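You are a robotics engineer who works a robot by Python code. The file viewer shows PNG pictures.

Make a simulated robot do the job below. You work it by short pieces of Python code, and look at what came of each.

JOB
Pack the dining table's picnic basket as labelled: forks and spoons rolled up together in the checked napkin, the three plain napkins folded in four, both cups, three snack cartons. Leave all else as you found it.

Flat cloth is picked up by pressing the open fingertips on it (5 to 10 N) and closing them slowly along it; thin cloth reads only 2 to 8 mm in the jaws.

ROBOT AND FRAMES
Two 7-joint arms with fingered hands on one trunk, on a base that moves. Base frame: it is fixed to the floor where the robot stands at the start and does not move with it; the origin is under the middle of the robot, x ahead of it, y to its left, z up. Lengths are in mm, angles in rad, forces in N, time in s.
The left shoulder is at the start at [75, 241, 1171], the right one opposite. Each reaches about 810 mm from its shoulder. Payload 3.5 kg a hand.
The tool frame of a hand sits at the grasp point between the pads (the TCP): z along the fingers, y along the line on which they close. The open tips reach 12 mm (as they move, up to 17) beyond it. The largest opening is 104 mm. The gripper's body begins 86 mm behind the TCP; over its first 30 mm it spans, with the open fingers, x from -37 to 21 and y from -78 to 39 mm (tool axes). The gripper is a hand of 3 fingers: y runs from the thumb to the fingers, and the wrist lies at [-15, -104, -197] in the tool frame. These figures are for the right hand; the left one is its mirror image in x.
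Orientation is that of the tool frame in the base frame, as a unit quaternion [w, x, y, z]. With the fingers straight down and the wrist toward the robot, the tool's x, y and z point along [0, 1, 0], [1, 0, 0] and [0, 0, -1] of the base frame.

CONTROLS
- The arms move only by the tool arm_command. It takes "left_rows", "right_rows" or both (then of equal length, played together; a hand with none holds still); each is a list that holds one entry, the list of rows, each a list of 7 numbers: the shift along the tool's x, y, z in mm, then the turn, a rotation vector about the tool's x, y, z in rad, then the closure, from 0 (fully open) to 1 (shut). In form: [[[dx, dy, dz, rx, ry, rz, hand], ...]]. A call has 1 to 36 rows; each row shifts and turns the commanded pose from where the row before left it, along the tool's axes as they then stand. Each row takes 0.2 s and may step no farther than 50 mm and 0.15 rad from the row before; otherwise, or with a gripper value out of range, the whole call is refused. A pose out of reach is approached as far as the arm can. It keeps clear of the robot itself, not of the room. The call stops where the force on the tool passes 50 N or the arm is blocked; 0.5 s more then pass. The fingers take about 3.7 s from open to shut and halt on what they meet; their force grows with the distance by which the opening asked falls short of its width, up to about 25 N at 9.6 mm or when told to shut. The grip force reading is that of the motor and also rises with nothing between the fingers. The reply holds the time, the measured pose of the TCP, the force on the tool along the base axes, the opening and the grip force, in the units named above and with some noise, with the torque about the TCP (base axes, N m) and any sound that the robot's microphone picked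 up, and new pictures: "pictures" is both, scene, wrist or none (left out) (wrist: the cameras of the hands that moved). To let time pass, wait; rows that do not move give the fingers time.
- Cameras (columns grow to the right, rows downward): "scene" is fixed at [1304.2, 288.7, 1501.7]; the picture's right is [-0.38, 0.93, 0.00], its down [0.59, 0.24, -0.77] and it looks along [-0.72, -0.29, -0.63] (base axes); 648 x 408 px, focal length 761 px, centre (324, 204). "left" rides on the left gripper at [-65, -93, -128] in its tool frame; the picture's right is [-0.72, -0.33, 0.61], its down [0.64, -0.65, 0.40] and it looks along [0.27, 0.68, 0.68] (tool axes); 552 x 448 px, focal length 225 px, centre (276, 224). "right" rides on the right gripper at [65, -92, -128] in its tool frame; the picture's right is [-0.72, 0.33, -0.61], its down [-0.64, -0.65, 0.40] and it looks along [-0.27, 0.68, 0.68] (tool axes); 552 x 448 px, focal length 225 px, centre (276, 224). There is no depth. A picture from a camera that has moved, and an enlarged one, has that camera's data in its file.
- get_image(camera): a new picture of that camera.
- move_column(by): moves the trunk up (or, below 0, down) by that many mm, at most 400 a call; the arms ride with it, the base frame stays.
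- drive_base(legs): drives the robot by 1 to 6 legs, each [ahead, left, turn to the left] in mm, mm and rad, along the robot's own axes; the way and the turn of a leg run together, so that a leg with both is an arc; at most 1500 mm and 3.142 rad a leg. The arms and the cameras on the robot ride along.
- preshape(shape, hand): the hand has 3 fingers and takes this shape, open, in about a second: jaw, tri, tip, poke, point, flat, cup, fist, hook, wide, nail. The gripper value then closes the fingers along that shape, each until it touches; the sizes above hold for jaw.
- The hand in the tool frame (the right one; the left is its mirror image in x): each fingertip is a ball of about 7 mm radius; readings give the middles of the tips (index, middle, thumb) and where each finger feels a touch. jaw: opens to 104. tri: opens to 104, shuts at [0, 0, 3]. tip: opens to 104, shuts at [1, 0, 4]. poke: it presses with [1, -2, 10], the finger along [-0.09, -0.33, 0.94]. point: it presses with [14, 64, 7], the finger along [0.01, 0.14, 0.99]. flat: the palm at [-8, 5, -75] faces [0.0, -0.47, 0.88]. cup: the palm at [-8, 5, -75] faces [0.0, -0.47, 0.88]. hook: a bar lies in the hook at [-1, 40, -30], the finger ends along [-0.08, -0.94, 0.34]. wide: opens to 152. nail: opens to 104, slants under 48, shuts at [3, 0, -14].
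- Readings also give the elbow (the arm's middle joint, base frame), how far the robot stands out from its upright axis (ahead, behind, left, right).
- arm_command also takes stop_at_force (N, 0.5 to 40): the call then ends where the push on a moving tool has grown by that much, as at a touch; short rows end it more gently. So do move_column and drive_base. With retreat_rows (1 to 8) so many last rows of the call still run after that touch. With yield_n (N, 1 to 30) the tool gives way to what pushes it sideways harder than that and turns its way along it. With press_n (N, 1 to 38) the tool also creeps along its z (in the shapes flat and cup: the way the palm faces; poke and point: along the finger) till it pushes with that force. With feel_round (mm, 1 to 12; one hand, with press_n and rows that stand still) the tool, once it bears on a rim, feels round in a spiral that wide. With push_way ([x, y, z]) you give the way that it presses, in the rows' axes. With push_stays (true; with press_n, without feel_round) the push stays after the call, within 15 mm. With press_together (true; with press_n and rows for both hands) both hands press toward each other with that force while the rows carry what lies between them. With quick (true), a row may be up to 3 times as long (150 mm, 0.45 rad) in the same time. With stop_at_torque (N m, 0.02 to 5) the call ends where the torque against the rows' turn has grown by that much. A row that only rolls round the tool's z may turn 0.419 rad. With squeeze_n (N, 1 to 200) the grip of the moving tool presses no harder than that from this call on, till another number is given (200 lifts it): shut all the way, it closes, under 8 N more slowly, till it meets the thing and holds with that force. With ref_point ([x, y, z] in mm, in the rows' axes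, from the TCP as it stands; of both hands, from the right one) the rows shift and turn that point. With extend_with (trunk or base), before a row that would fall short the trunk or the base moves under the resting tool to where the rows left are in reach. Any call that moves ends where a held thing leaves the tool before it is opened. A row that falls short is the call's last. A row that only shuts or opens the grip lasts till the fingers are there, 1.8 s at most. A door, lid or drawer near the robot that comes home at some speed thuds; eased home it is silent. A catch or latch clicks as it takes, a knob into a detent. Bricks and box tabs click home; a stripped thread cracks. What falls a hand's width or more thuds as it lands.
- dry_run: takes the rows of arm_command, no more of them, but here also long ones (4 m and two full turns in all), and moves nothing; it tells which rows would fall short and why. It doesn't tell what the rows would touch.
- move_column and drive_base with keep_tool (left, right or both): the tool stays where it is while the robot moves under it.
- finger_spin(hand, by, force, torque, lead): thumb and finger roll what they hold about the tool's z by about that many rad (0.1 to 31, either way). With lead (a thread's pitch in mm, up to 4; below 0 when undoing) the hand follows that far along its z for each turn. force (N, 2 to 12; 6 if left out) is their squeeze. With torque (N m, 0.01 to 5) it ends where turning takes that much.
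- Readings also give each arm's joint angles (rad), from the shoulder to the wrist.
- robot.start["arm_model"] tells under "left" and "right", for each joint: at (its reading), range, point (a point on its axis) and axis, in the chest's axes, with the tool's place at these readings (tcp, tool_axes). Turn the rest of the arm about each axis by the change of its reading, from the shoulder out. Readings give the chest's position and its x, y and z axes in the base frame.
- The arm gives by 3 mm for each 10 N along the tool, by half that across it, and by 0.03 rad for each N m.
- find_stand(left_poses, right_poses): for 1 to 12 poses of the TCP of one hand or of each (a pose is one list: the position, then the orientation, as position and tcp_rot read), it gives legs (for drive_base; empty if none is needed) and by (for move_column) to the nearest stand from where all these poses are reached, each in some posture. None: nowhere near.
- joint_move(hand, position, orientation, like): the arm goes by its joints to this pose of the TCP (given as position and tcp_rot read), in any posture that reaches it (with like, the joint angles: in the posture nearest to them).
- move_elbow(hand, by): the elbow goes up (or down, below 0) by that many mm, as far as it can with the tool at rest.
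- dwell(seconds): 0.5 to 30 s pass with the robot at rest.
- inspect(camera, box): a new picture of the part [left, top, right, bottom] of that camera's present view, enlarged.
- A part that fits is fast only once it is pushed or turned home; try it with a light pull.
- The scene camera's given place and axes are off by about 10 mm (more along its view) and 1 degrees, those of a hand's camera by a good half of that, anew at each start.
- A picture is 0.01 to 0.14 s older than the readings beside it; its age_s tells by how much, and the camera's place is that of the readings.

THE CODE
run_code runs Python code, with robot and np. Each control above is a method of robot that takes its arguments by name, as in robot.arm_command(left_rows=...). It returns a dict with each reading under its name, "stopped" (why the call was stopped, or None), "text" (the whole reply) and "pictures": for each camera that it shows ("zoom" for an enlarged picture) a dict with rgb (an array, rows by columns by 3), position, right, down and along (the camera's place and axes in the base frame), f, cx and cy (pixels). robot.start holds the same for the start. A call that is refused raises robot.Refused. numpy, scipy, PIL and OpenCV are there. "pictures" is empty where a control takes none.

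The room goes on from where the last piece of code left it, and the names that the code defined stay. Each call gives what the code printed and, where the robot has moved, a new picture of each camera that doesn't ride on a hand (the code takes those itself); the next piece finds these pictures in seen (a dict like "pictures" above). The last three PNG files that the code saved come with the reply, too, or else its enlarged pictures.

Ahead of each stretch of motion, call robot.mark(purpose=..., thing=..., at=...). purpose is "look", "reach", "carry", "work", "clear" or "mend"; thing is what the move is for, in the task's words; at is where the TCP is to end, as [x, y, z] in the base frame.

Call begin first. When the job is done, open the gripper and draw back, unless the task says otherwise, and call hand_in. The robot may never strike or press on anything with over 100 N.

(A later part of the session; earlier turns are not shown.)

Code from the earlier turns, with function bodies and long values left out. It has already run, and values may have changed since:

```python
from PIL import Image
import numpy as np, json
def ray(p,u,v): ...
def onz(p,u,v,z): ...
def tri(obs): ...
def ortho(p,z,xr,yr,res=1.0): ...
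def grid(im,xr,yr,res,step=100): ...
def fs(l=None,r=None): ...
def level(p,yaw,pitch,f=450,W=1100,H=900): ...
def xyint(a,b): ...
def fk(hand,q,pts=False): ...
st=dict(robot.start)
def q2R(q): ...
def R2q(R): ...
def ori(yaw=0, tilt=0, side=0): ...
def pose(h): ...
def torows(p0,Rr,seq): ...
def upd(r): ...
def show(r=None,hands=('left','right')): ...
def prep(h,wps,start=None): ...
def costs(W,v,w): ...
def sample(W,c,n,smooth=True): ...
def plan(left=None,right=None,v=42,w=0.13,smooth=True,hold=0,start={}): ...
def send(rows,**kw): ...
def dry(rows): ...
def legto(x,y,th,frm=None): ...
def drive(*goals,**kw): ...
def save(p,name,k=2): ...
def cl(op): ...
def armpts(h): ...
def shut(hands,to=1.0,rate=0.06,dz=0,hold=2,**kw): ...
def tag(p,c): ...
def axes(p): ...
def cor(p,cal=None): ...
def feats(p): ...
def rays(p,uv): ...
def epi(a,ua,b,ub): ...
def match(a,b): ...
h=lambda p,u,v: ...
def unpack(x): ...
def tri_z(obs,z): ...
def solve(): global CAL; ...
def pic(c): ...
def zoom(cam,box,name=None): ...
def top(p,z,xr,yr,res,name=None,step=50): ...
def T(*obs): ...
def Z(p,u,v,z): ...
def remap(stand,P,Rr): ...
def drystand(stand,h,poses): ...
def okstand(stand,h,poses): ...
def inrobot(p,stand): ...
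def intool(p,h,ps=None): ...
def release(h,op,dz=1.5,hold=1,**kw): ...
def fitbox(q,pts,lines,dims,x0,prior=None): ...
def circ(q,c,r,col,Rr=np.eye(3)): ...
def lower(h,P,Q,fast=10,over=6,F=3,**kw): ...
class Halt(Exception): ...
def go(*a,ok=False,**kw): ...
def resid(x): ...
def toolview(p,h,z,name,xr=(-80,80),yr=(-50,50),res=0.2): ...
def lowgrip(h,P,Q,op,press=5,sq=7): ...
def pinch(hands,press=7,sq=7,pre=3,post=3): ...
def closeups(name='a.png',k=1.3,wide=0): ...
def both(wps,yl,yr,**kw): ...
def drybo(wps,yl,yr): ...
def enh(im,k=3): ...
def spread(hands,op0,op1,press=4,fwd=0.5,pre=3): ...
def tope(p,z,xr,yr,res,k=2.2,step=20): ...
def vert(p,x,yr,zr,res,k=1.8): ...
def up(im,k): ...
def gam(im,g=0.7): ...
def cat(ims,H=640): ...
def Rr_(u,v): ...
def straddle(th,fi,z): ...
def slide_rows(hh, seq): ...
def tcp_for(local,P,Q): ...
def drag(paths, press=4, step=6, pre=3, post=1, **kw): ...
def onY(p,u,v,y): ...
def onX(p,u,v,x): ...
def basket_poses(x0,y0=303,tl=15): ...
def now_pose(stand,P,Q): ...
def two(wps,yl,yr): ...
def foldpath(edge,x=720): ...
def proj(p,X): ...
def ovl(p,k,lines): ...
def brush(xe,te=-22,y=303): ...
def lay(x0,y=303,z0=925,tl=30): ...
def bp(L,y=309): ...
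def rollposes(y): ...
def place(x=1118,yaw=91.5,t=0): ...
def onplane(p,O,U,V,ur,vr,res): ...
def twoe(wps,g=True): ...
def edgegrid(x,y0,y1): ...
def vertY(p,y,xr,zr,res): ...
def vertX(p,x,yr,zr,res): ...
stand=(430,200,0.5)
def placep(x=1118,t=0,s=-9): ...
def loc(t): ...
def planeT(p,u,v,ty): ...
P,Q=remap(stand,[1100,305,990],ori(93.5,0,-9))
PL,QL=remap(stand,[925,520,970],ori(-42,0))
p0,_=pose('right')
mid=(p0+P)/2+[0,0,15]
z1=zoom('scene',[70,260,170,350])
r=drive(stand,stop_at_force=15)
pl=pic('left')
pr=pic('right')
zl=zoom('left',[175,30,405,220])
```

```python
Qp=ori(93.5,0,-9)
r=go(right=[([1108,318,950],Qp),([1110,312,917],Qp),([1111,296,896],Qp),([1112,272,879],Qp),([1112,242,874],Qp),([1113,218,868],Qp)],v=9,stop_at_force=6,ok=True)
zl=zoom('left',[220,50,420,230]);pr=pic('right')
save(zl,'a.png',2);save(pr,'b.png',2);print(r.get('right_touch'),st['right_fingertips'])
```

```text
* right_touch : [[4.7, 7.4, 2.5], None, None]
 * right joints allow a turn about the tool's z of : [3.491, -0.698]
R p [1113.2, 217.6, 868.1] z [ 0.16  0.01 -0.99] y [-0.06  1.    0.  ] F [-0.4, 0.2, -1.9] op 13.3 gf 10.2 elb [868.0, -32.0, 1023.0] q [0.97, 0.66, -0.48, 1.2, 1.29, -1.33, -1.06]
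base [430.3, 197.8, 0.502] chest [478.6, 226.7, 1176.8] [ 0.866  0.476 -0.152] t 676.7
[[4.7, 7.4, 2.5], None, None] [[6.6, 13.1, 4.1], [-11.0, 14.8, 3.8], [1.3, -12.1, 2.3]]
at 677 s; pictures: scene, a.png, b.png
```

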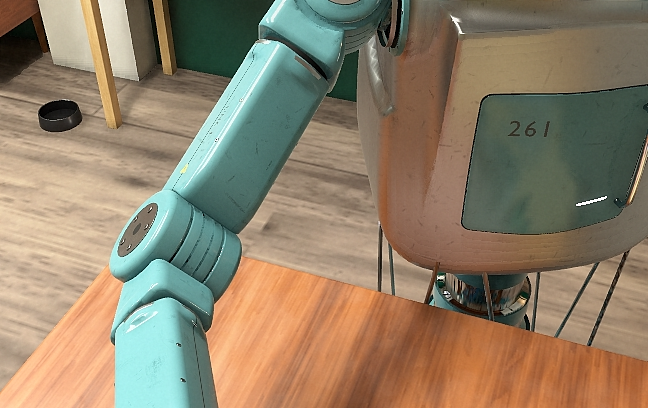

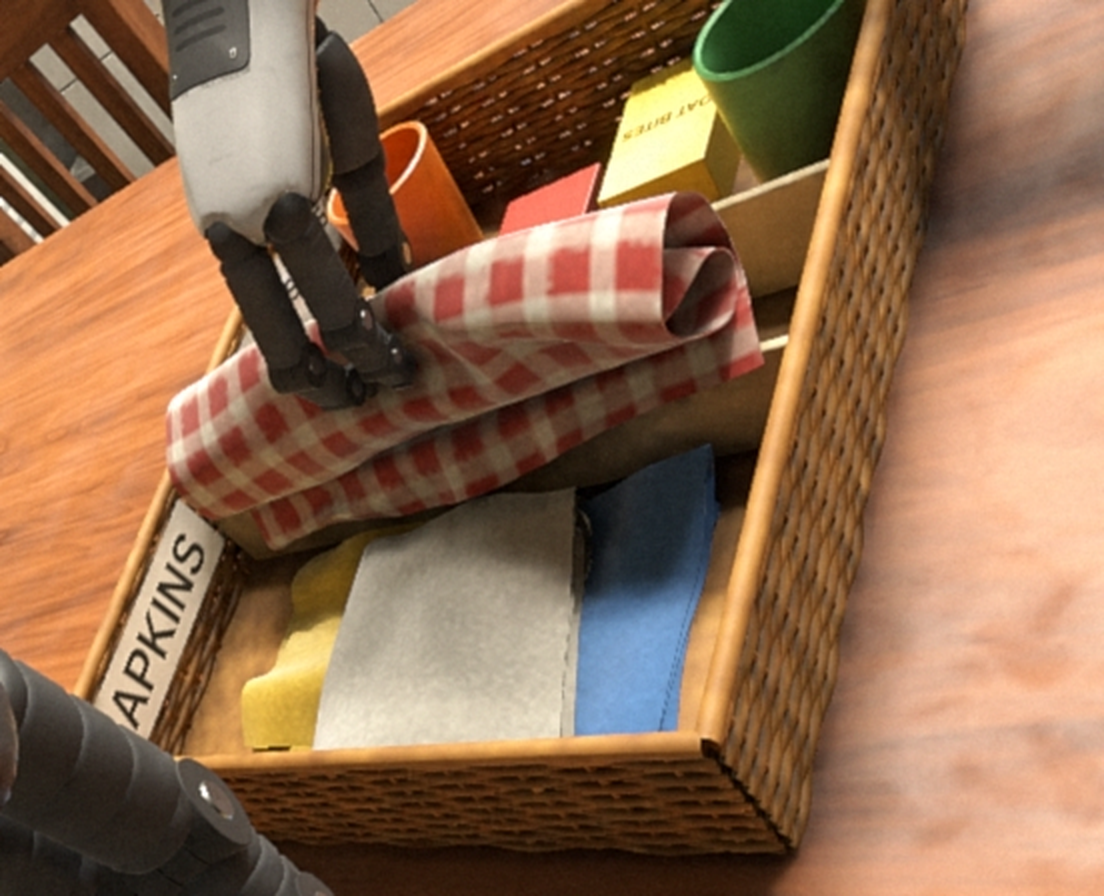

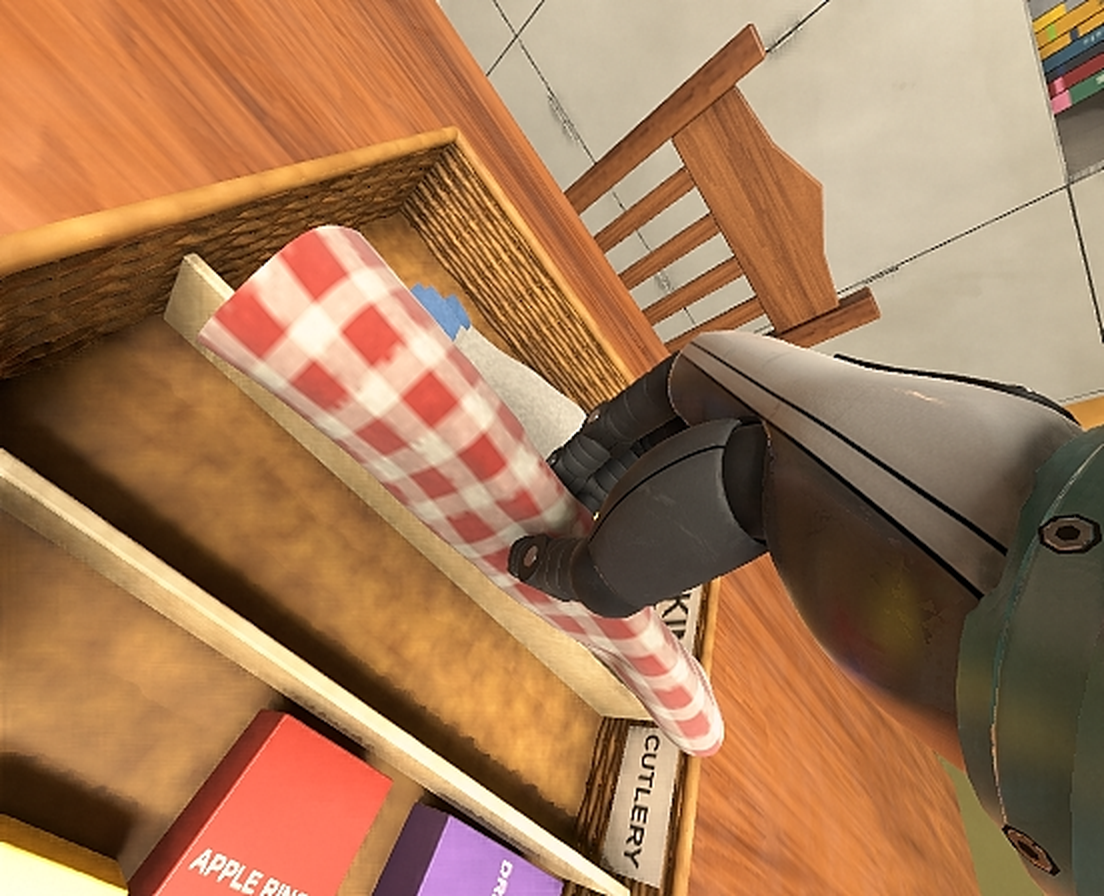

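```python
print('div A',[Z(pr,u/2,v/2,821).tolist() for u,v in [(192,256),(645,712)]],'div B',[Z(pr,u/2,v/2,821).tolist() for u,v in [(5,462),(330,690),(620,890)]])
r=go(right=[([1113,207,857],Qp),([1113,198,843],Qp),([1113,191,832],Qp)],v=5,stop_at_force=4,ok=True)
zl=zoom('left',[220,50,420,230]);pr=pic('right')
save(zl,'a.png',2);save(pr,'b.png',2);print(r.get('right_touch'),st['right_fingertips'])
Image.fromarray(tope(pr,821,(930,1300),(90,300),0.45,k=1.0)).save('c.png')
```

```text
div A [[963.5, 222.1, 821.0], [1260.9, 223.3, 821.0]] div B [[994.4, 143.3, 821.0], [1099.2, 144.9, 821.0], [1269.8, 148.7, 821.0]]
 * right_touch : [[4.8, 7.0, 2.1], None, None]
 * right joints allow a turn about the tool's z of : [3.491, -0.698]
R p [1112.3, 191.5, 831.8] z [ 0.16  0.01 -0.99] y [-0.06  1.    0.  ] F [0.2, 0.7, -2.0] op 13.3 gf 10.0 elb [857.0, -46.0, 1011.0] q [0.88, 0.69, -0.46, 1.17, 1.32, -1.28, -1.16]
base [430.3, 197.8, 0.502] chest [478.6, 226.8, 1176.8] [ 0.866  0.476 -0.152] t 684.0
[[4.8, 7.0, 2.1], None, None] [[6.6, 13.1, 4.1], [-11.0, 14.8, 3.8], [1.3, -12.1, 2.3]]
at 684 s; pictures: scene, a.png, b.png, c.png
```

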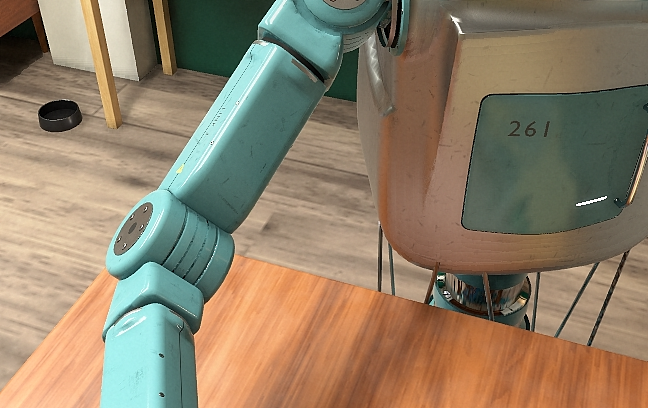

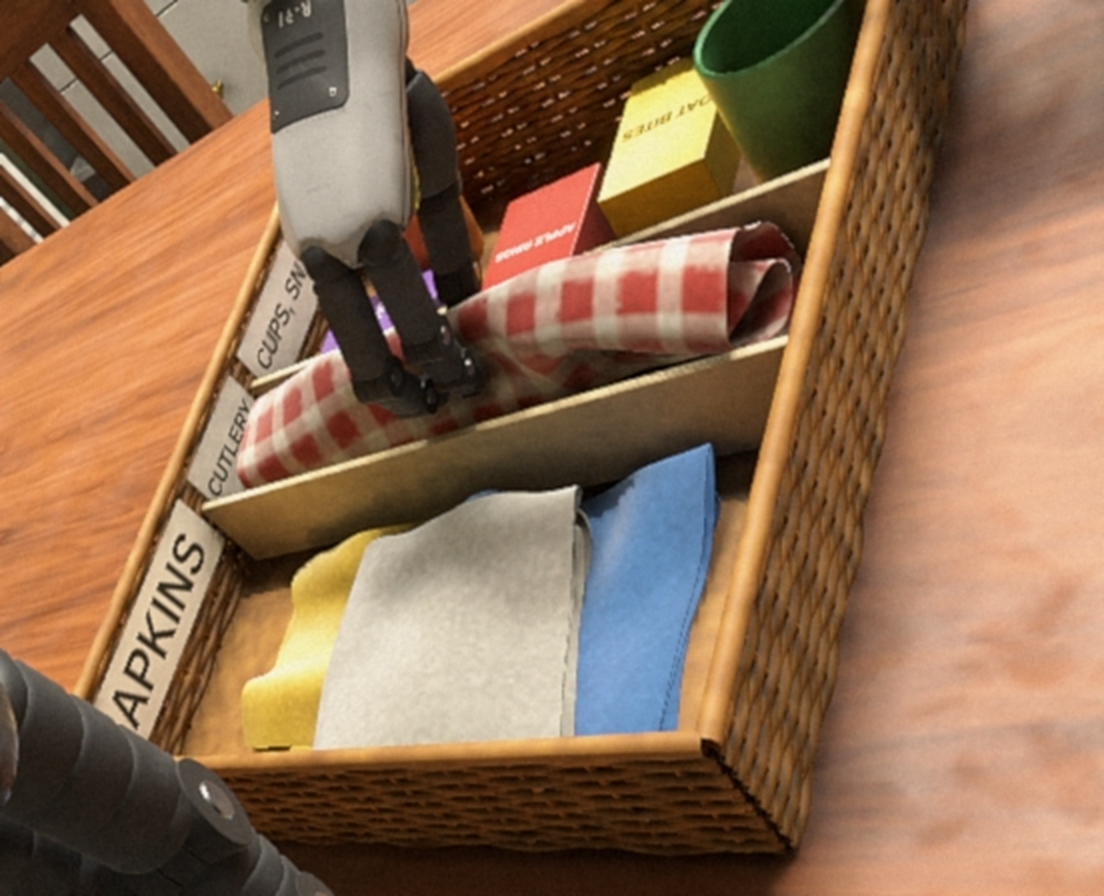

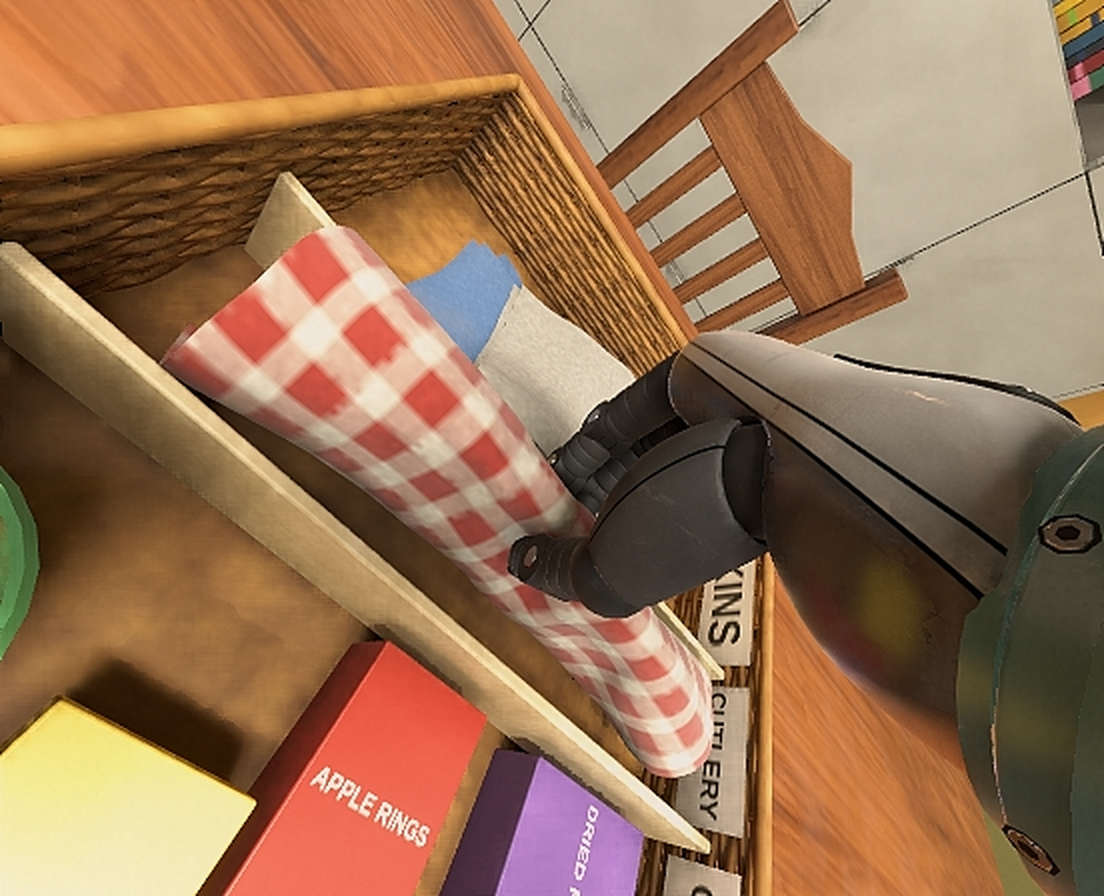

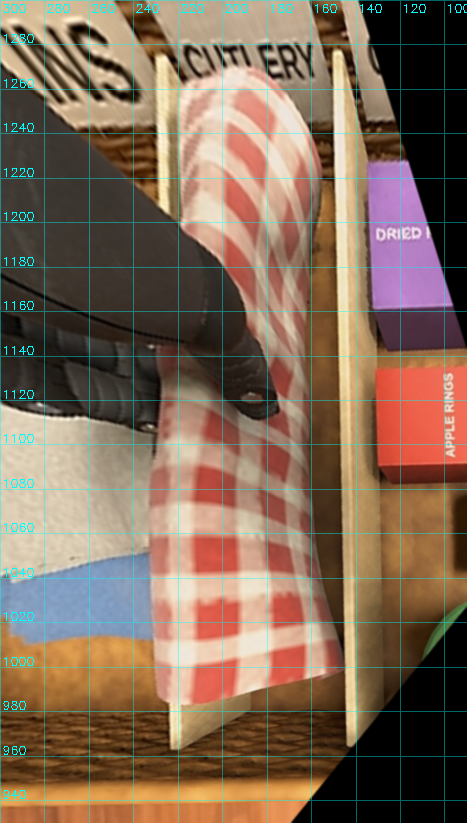

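```python
z1=zoom('right',[60,120,180,230]);z2=zoom('left',[335,85,385,130])
save(z1,'a.png',1.6);save(z2,'b.png',1.6)
```

```text
at 688 s; pictures: a.png, b.png
```

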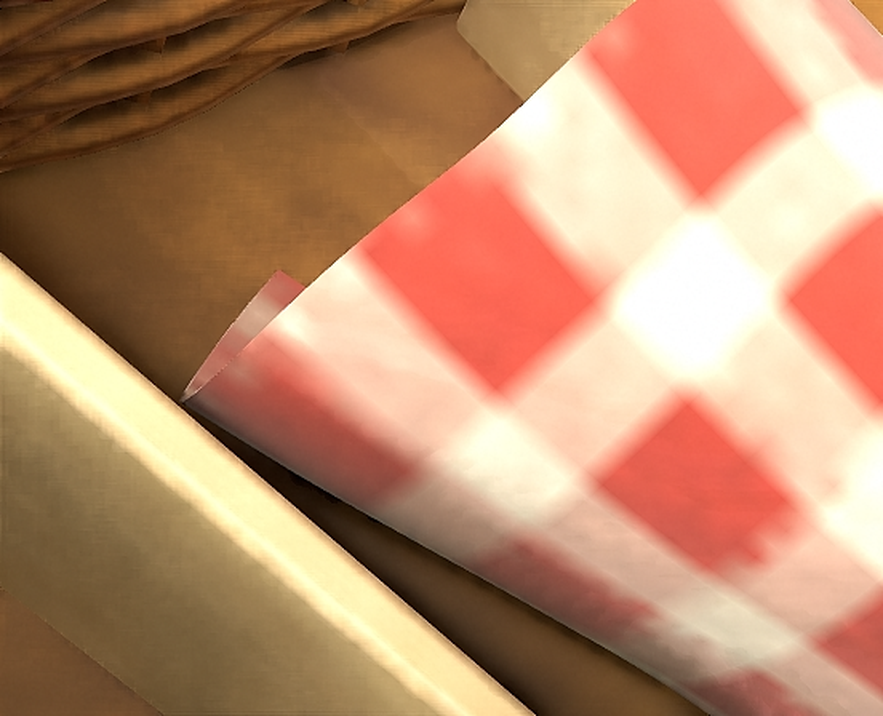

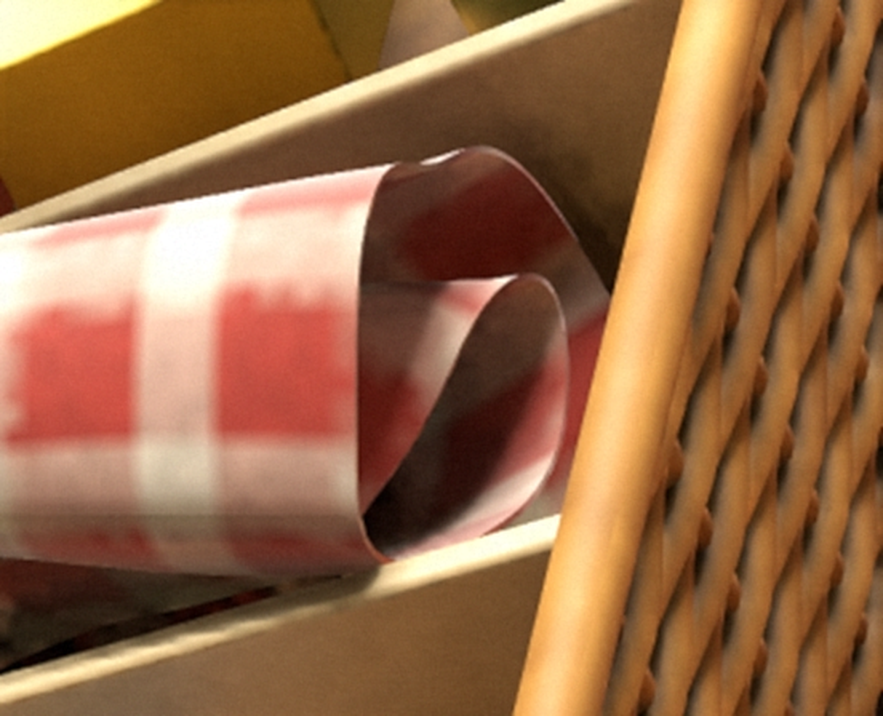

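```python
r=go(right=[([1112,185,822],Qp),([1112,183.5,808],ori(93,0,-8))],v=3.5,smooth=False,stop_at_force=3,ok=True)
zl=zoom('left',[220,50,420,230]);pr=pic('right')
save(zl,'a.png',2);save(pr,'b.png',2);print(r.get('right_touch'),st['right_fingertips'])
```

```text
STOPPED: stopped in row 8 (right hand): the force on the tool changed by as much as was asked; the commanded pose now lies on the row's line, as far along as the tool got
 * right_touch : [[4.8, 7.5, 2.6], [-10.7, 40.1, -9.0], None]
 * right joints allow a turn about the tool's z of : [3.491, -0.698]
 * stopped in row 8 (right hand) : the force on the tool changed by as much as was asked; the commanded pose now lies on the row's line, as far along as the tool got
R p [1112.4, 182.9, 809.4] z [ 0.14  0.01 -0.99] y [-0.05  1.   -0.  ] F [0.5, -1.0, 0.0] op 13.3 gf 10.2 elb [854.0, -44.0, 1006.0] q [0.87, 0.67, -0.45, 1.1, 1.33, -1.25, -1.21]
base [430.3, 197.8, 0.502] chest [478.5, 226.7, 1176.8] [ 0.866  0.476 -0.152] t 694.4
[[4.8, 7.5, 2.6], [-10.7, 40.1, -9.0], None] [[6.6, 13.1, 4.1], [-11.0, 14.8, 3.8], [1.3, -12.1, 2.3]]
at 695 s; pictures: scene, a.png, b.png
```

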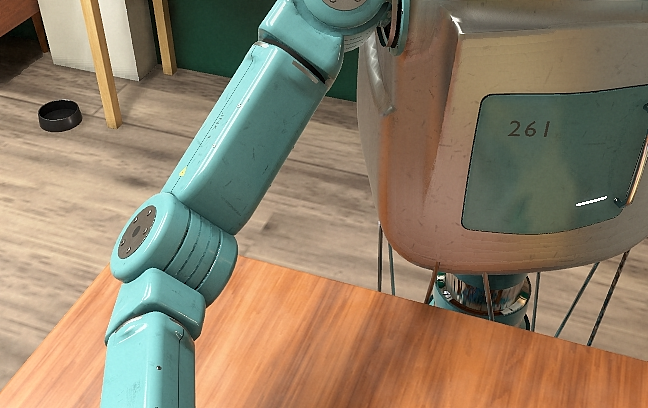

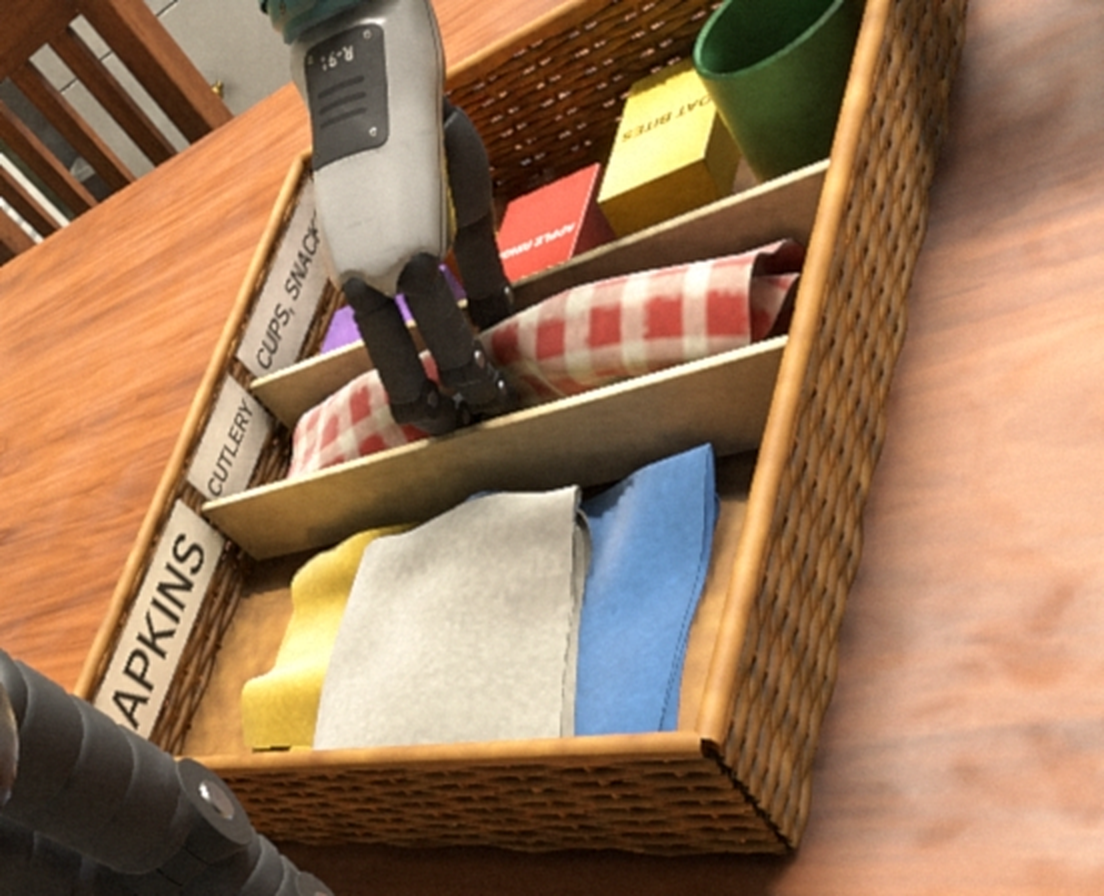

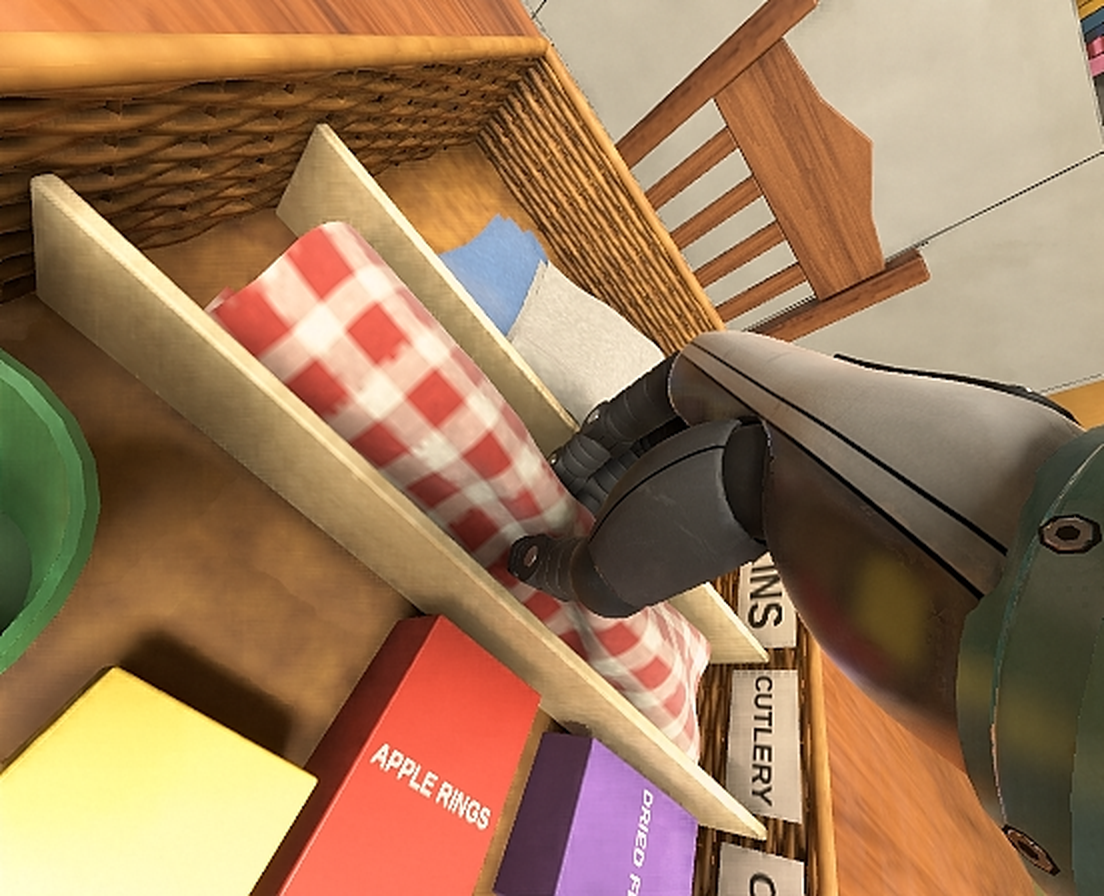

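```python
robot.mark(purpose='clear',thing='forks and spoons rolled in the checked napkin',at=[1100,180,920])
p,Rr=pose('right')
seq=[(p+[0,-2.5,1],Rr,cl(17)),(p+[0,-2.5,2],Rr,cl(17)),(p+[0,-2.5,5],Rr,cl(22)),(p+[0,-2.5,7],Rr,cl(22)),(p+[0,-2,11],Rr,cl(27)),(p+[0,-1,16],Rr,cl(33)),(p+[0,0,23],Rr,cl(39)),(p+[0,0,32],Rr,cl(44))]
r=send({'right':torows(p,Rr,seq)});show(r,['right']);print(r.get('right_touch'))
r=go(right=[(p+[-3,0,60],Rr,cl(46)),([1100,200,920],ori(91,0,-4),cl(46))],v=18)
zl=zoom('left',[220,50,420,230]);pr=pic('right')
save(zl,'a.png',2);save(pr,'b.png',2)
Image.fromarray(tope(pr,800,(930,1300),(90,410),0.45,k=1.0)).save('c.png')
```

```text
* right joints allow a turn about the tool's z of : [3.665, -0.698]
R p [1111.7, 183.4, 841.2] z [ 0.14  0.   -0.99] y [-0.05  1.   -0.  ] F [-0.1, 0.4, -0.9] op 42.2 gf 0.1 elb [858.0, -51.0, 1015.0] q [0.89, 0.7, -0.44, 1.18, 1.33, -1.31, -1.14]
base [430.3, 197.8, 0.502] chest [478.5, 226.8, 1176.9] [ 0.866  0.476 -0.152] t 696.5
None
 * right joints allow a turn about the tool's z of : [3.665, -0.873]
R p [1100.1, 199.8, 920.2] z [ 0.07  0.   -1.  ] y [-0.01  1.   -0.  ] F [-0.5, -0.1, -1.3] op 44.9 gf 0.0 elb [874.0, -46.0, 1040.0] q [1.01, 0.72, -0.44, 1.28, 1.34, -1.47, -0.91]
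base [430.3, 197.8, 0.502] chest [478.5, 226.8, 1176.8] [ 0.866  0.476 -0.152] t 698.3
at 698 s; pictures: scene, a.png, b.png, c.png
```

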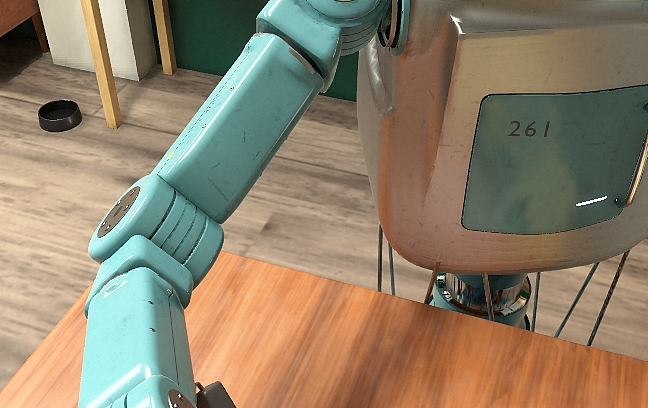

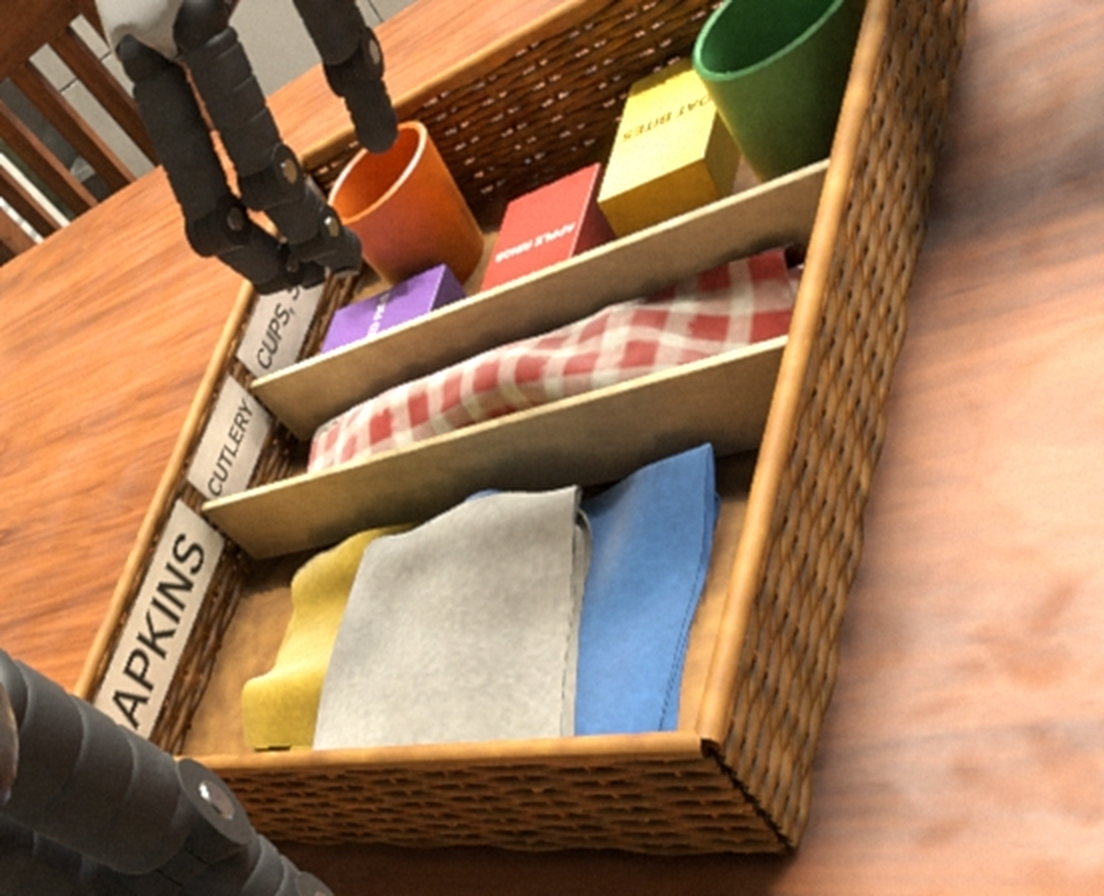

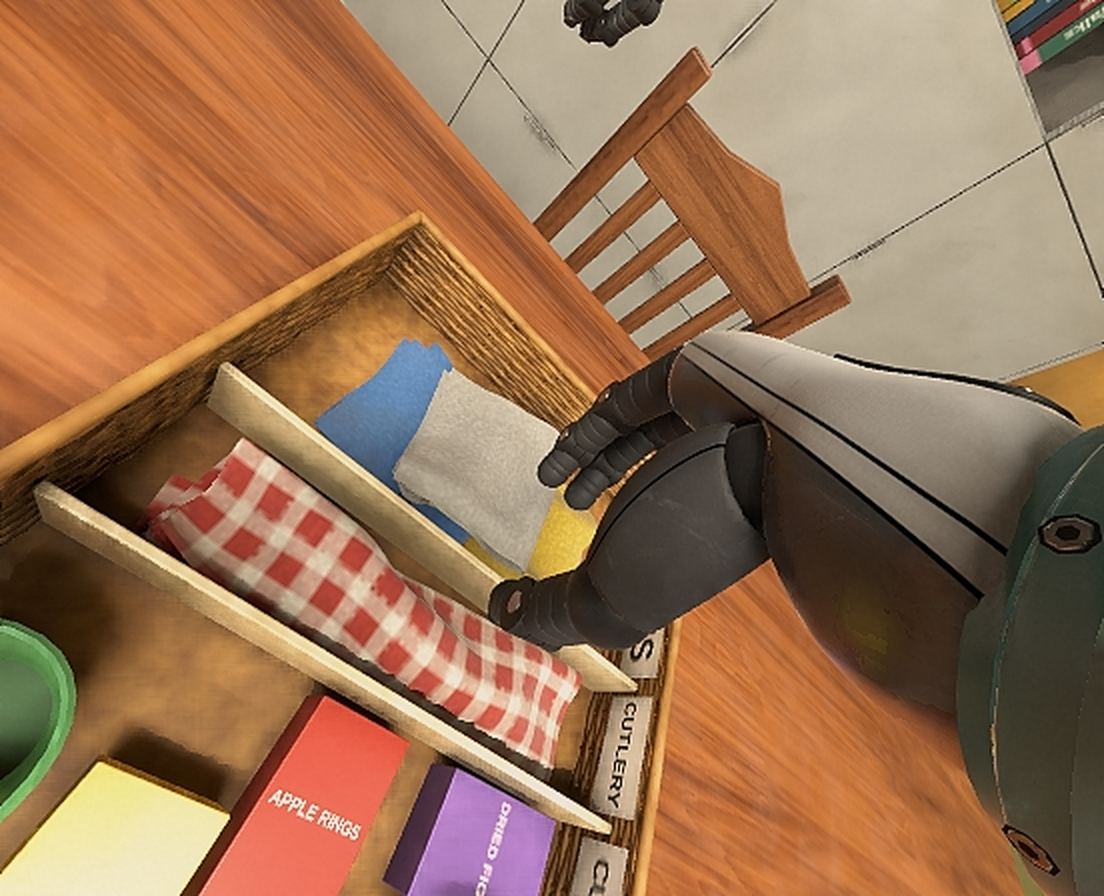

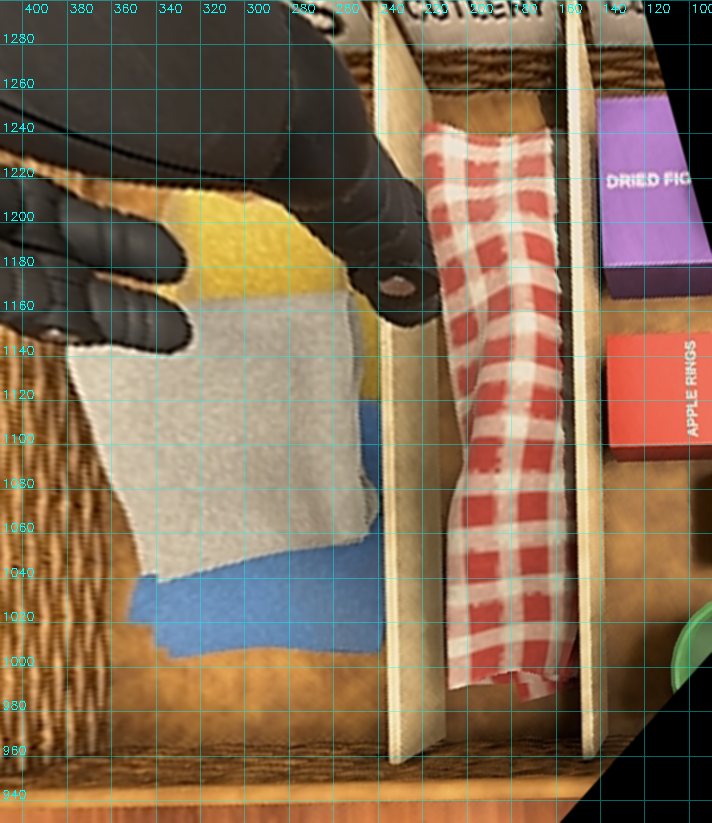

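```python
z1=zoom('right',[60,205,200,325]);z2=zoom('right',[175,270,315,395]);z3=zoom('left',[240,120,370,205])
save(z1,'a.png',1.7);save(z2,'b.png',1.7);save(z3,'c.png',1.7)
```

```text
at 698 s; pictures: a.png, b.png, c.png
```

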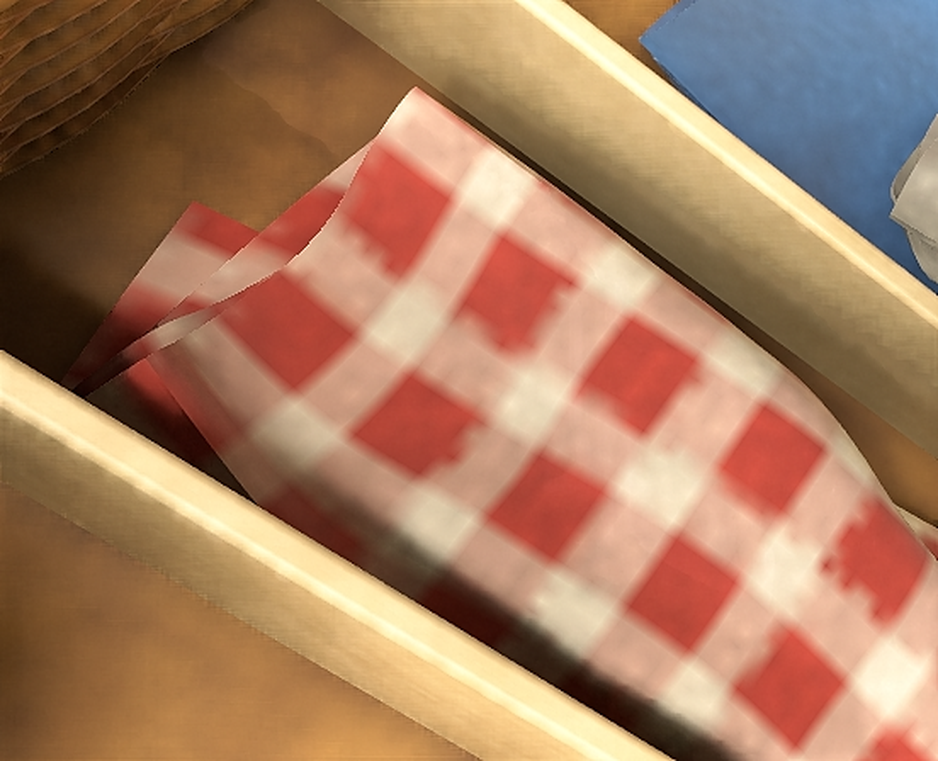

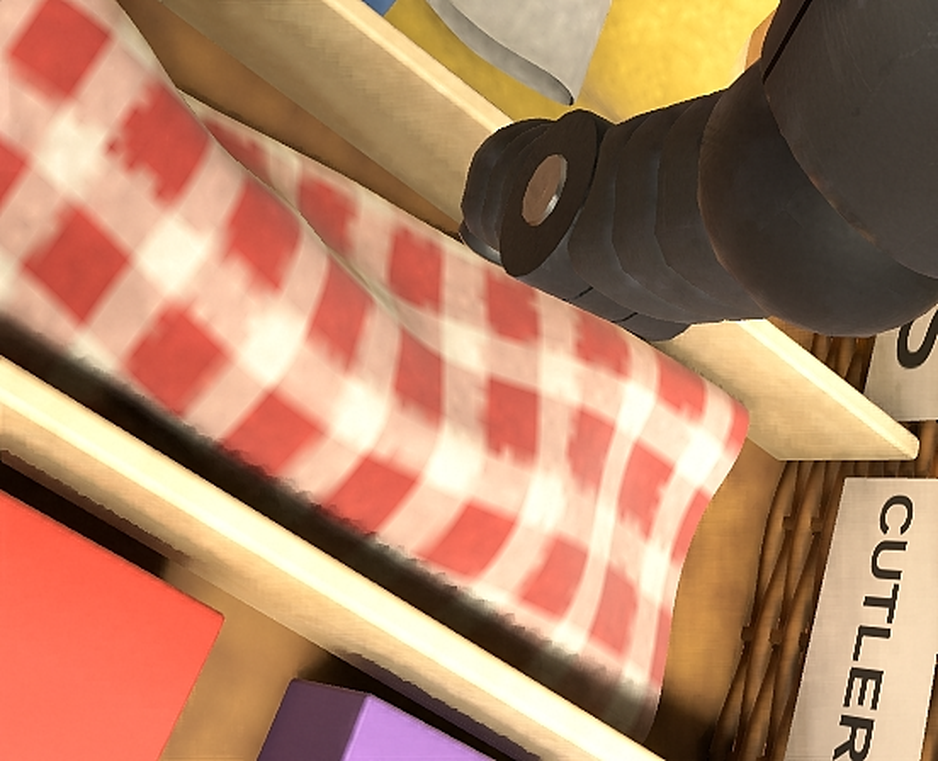

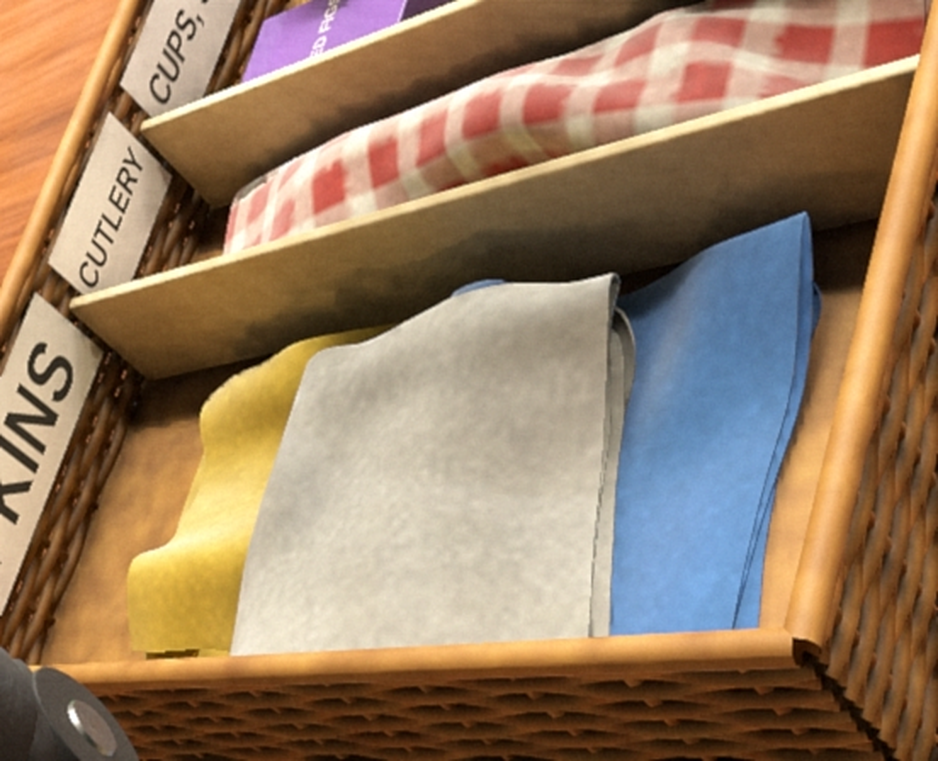

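```python
robot.mark(purpose='clear',thing='picnic basket',at=[900,140,1020])
r=go(right=[([1050,190,985],ori(70,0,0),cl(70)),([900,140,1020],ori(25,-5),0.0)],left=[([870,500,990],ori(-40,0),cl(70)),([830,470,1010],ori(-36,0),0.0)],v=26,hold=2)
pl=pic('left');pr=pic('right')
save(pl,'a.png',2);save(pr,'b.png',2)
Image.fromarray(np.hstack([tope(pr,800,(930,1300),(-20,420),0.6,k=1.0)])).save('c.png')
```

```text
Traceback (most recent call last):
  File "code249", line 2, in <module>
    r=go(right=[([1050,190,985],ori(70,0,0),cl(70)),([900,140,1020],ori(25,-5),0.0)],left=[([870,500,990],ori(-40,0),cl(70)),([830,470,1010],ori(-36,0),0.0)],v=26,hold=2)
  File "code64", line 8, in go
    r=_go(*a,**kw)
  File "code13", line 72, in go
    if 'fall short' in t: raise RuntimeError(t)
                          ^^^^^^^^^^^^^^^^^^^^^
RuntimeError: right hand would fall short: row 16 (row 16: joint 4 at its end (1 is at the shoulder); short by 4.0 mm and 0.017 rad; the last pose is in reach with the trunk moved by 50.0 mm; with extend_with the robot looks for a place from which the rows are in reach)
at 698 s; pictures: scene
```

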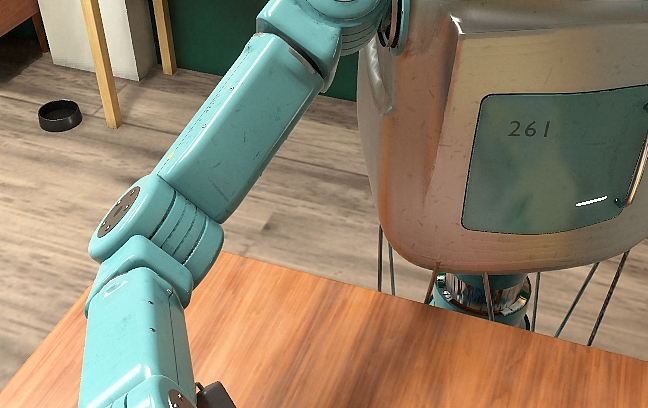

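```python
r=go(right=[([1060,180,980],ori(72,0,0),cl(70)),([950,90,1005],ori(35,-5),0.0)],left=[([885,505,985],ori(-40,0),cl(65)),([850,490,1000],ori(-38,0),0.0)],v=22,hold=2)
pl=pic('left');pr=pic('right')
save(pl,'a.png',2);save(pr,'b.png',2)
Image.fromarray(np.hstack([tope(pr,800,(930,1300),(-20,420),0.6,k=1.0)])).save('c.png')
```

```text
* left_mean force : [1.07, 0.26, -0.66]
 * right_mean force : [0.36, 0.36, -0.26]
 * left joints allow a turn about the tool's z of : [5.76, -0.175]
 * right joints allow a turn about the tool's z of : [0.698, -3.665]
L p [849.8, 489.3, 999.2] z [ 0.  0. -1.] y [ 0.79 -0.61 -0.  ] F [0.8, 0.3, -0.5] op 103.0 gf 0.0 elb [547.0, 639.0, 1338.0] q [2.4, 0.36, -2.45, 1.76, -0.52, 0.37, 2.55]
R p [950.1, 90.1, 1005.4] z [-0.07 -0.05 -1.  ] y [ 0.82  0.57 -0.08] F [0.5, 0.6, -0.2] op 102.7 gf 0.1 elb [790.0, -204.0, 1087.0] q [0.34, 1.24, 0.14, 2.35, 1.23, -1.57, 0.59]
base [430.3, 197.8, 0.502] chest [478.6, 226.8, 1176.8] [ 0.866  0.476 -0.152] t 702.6
at 703 s; pictures: scene, a.png, b.png, c.png
```

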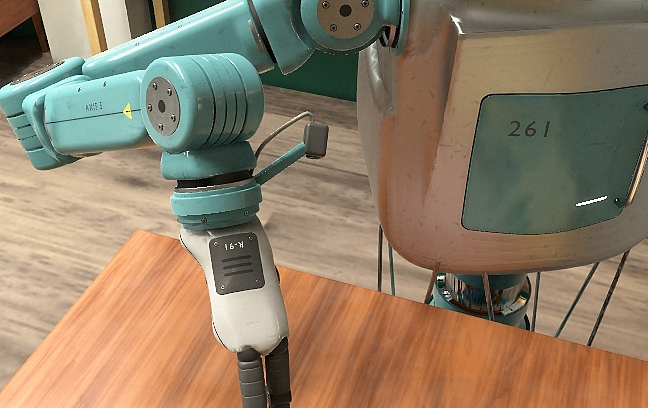

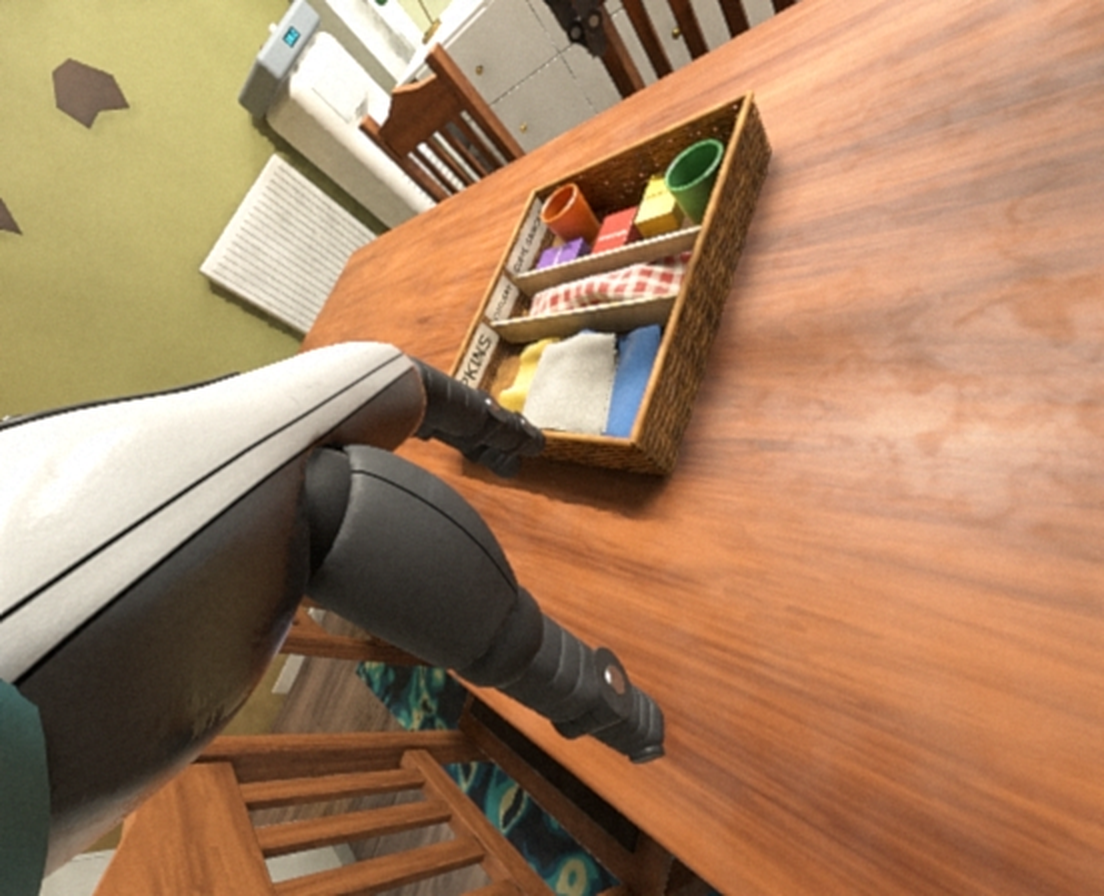

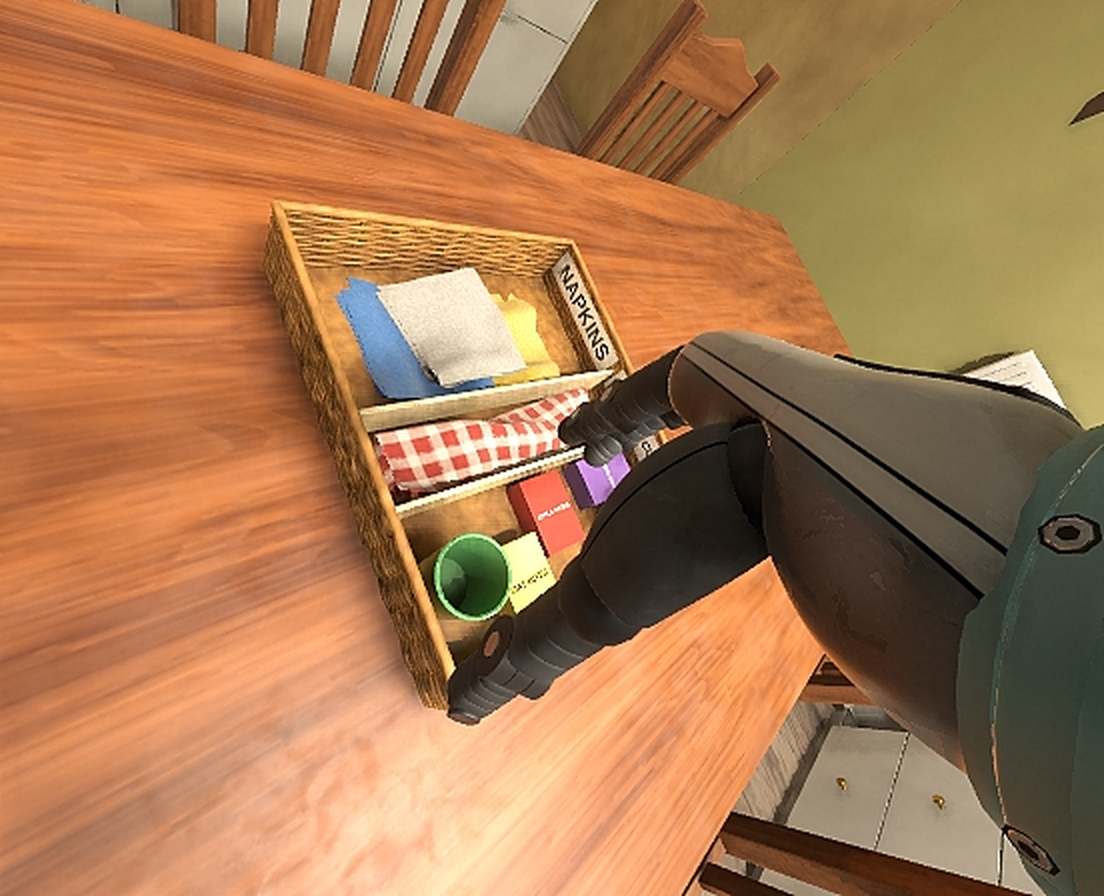

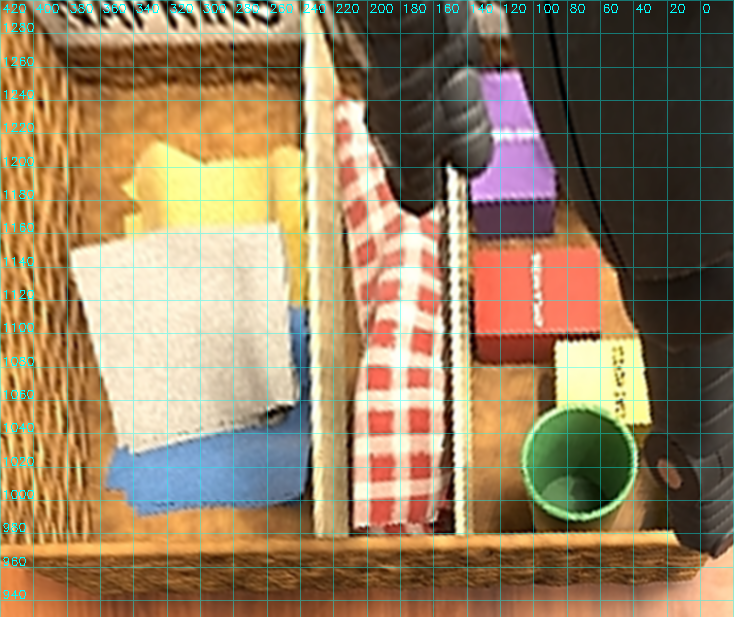

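```python
z1=zoom('right',[155,115,315,265]);z2=zoom('left',[235,55,385,235])
save(z1,'a.png',2);save(z2,'b.png',2)
```

```text
at 703 s; pictures: a.png, b.png
```

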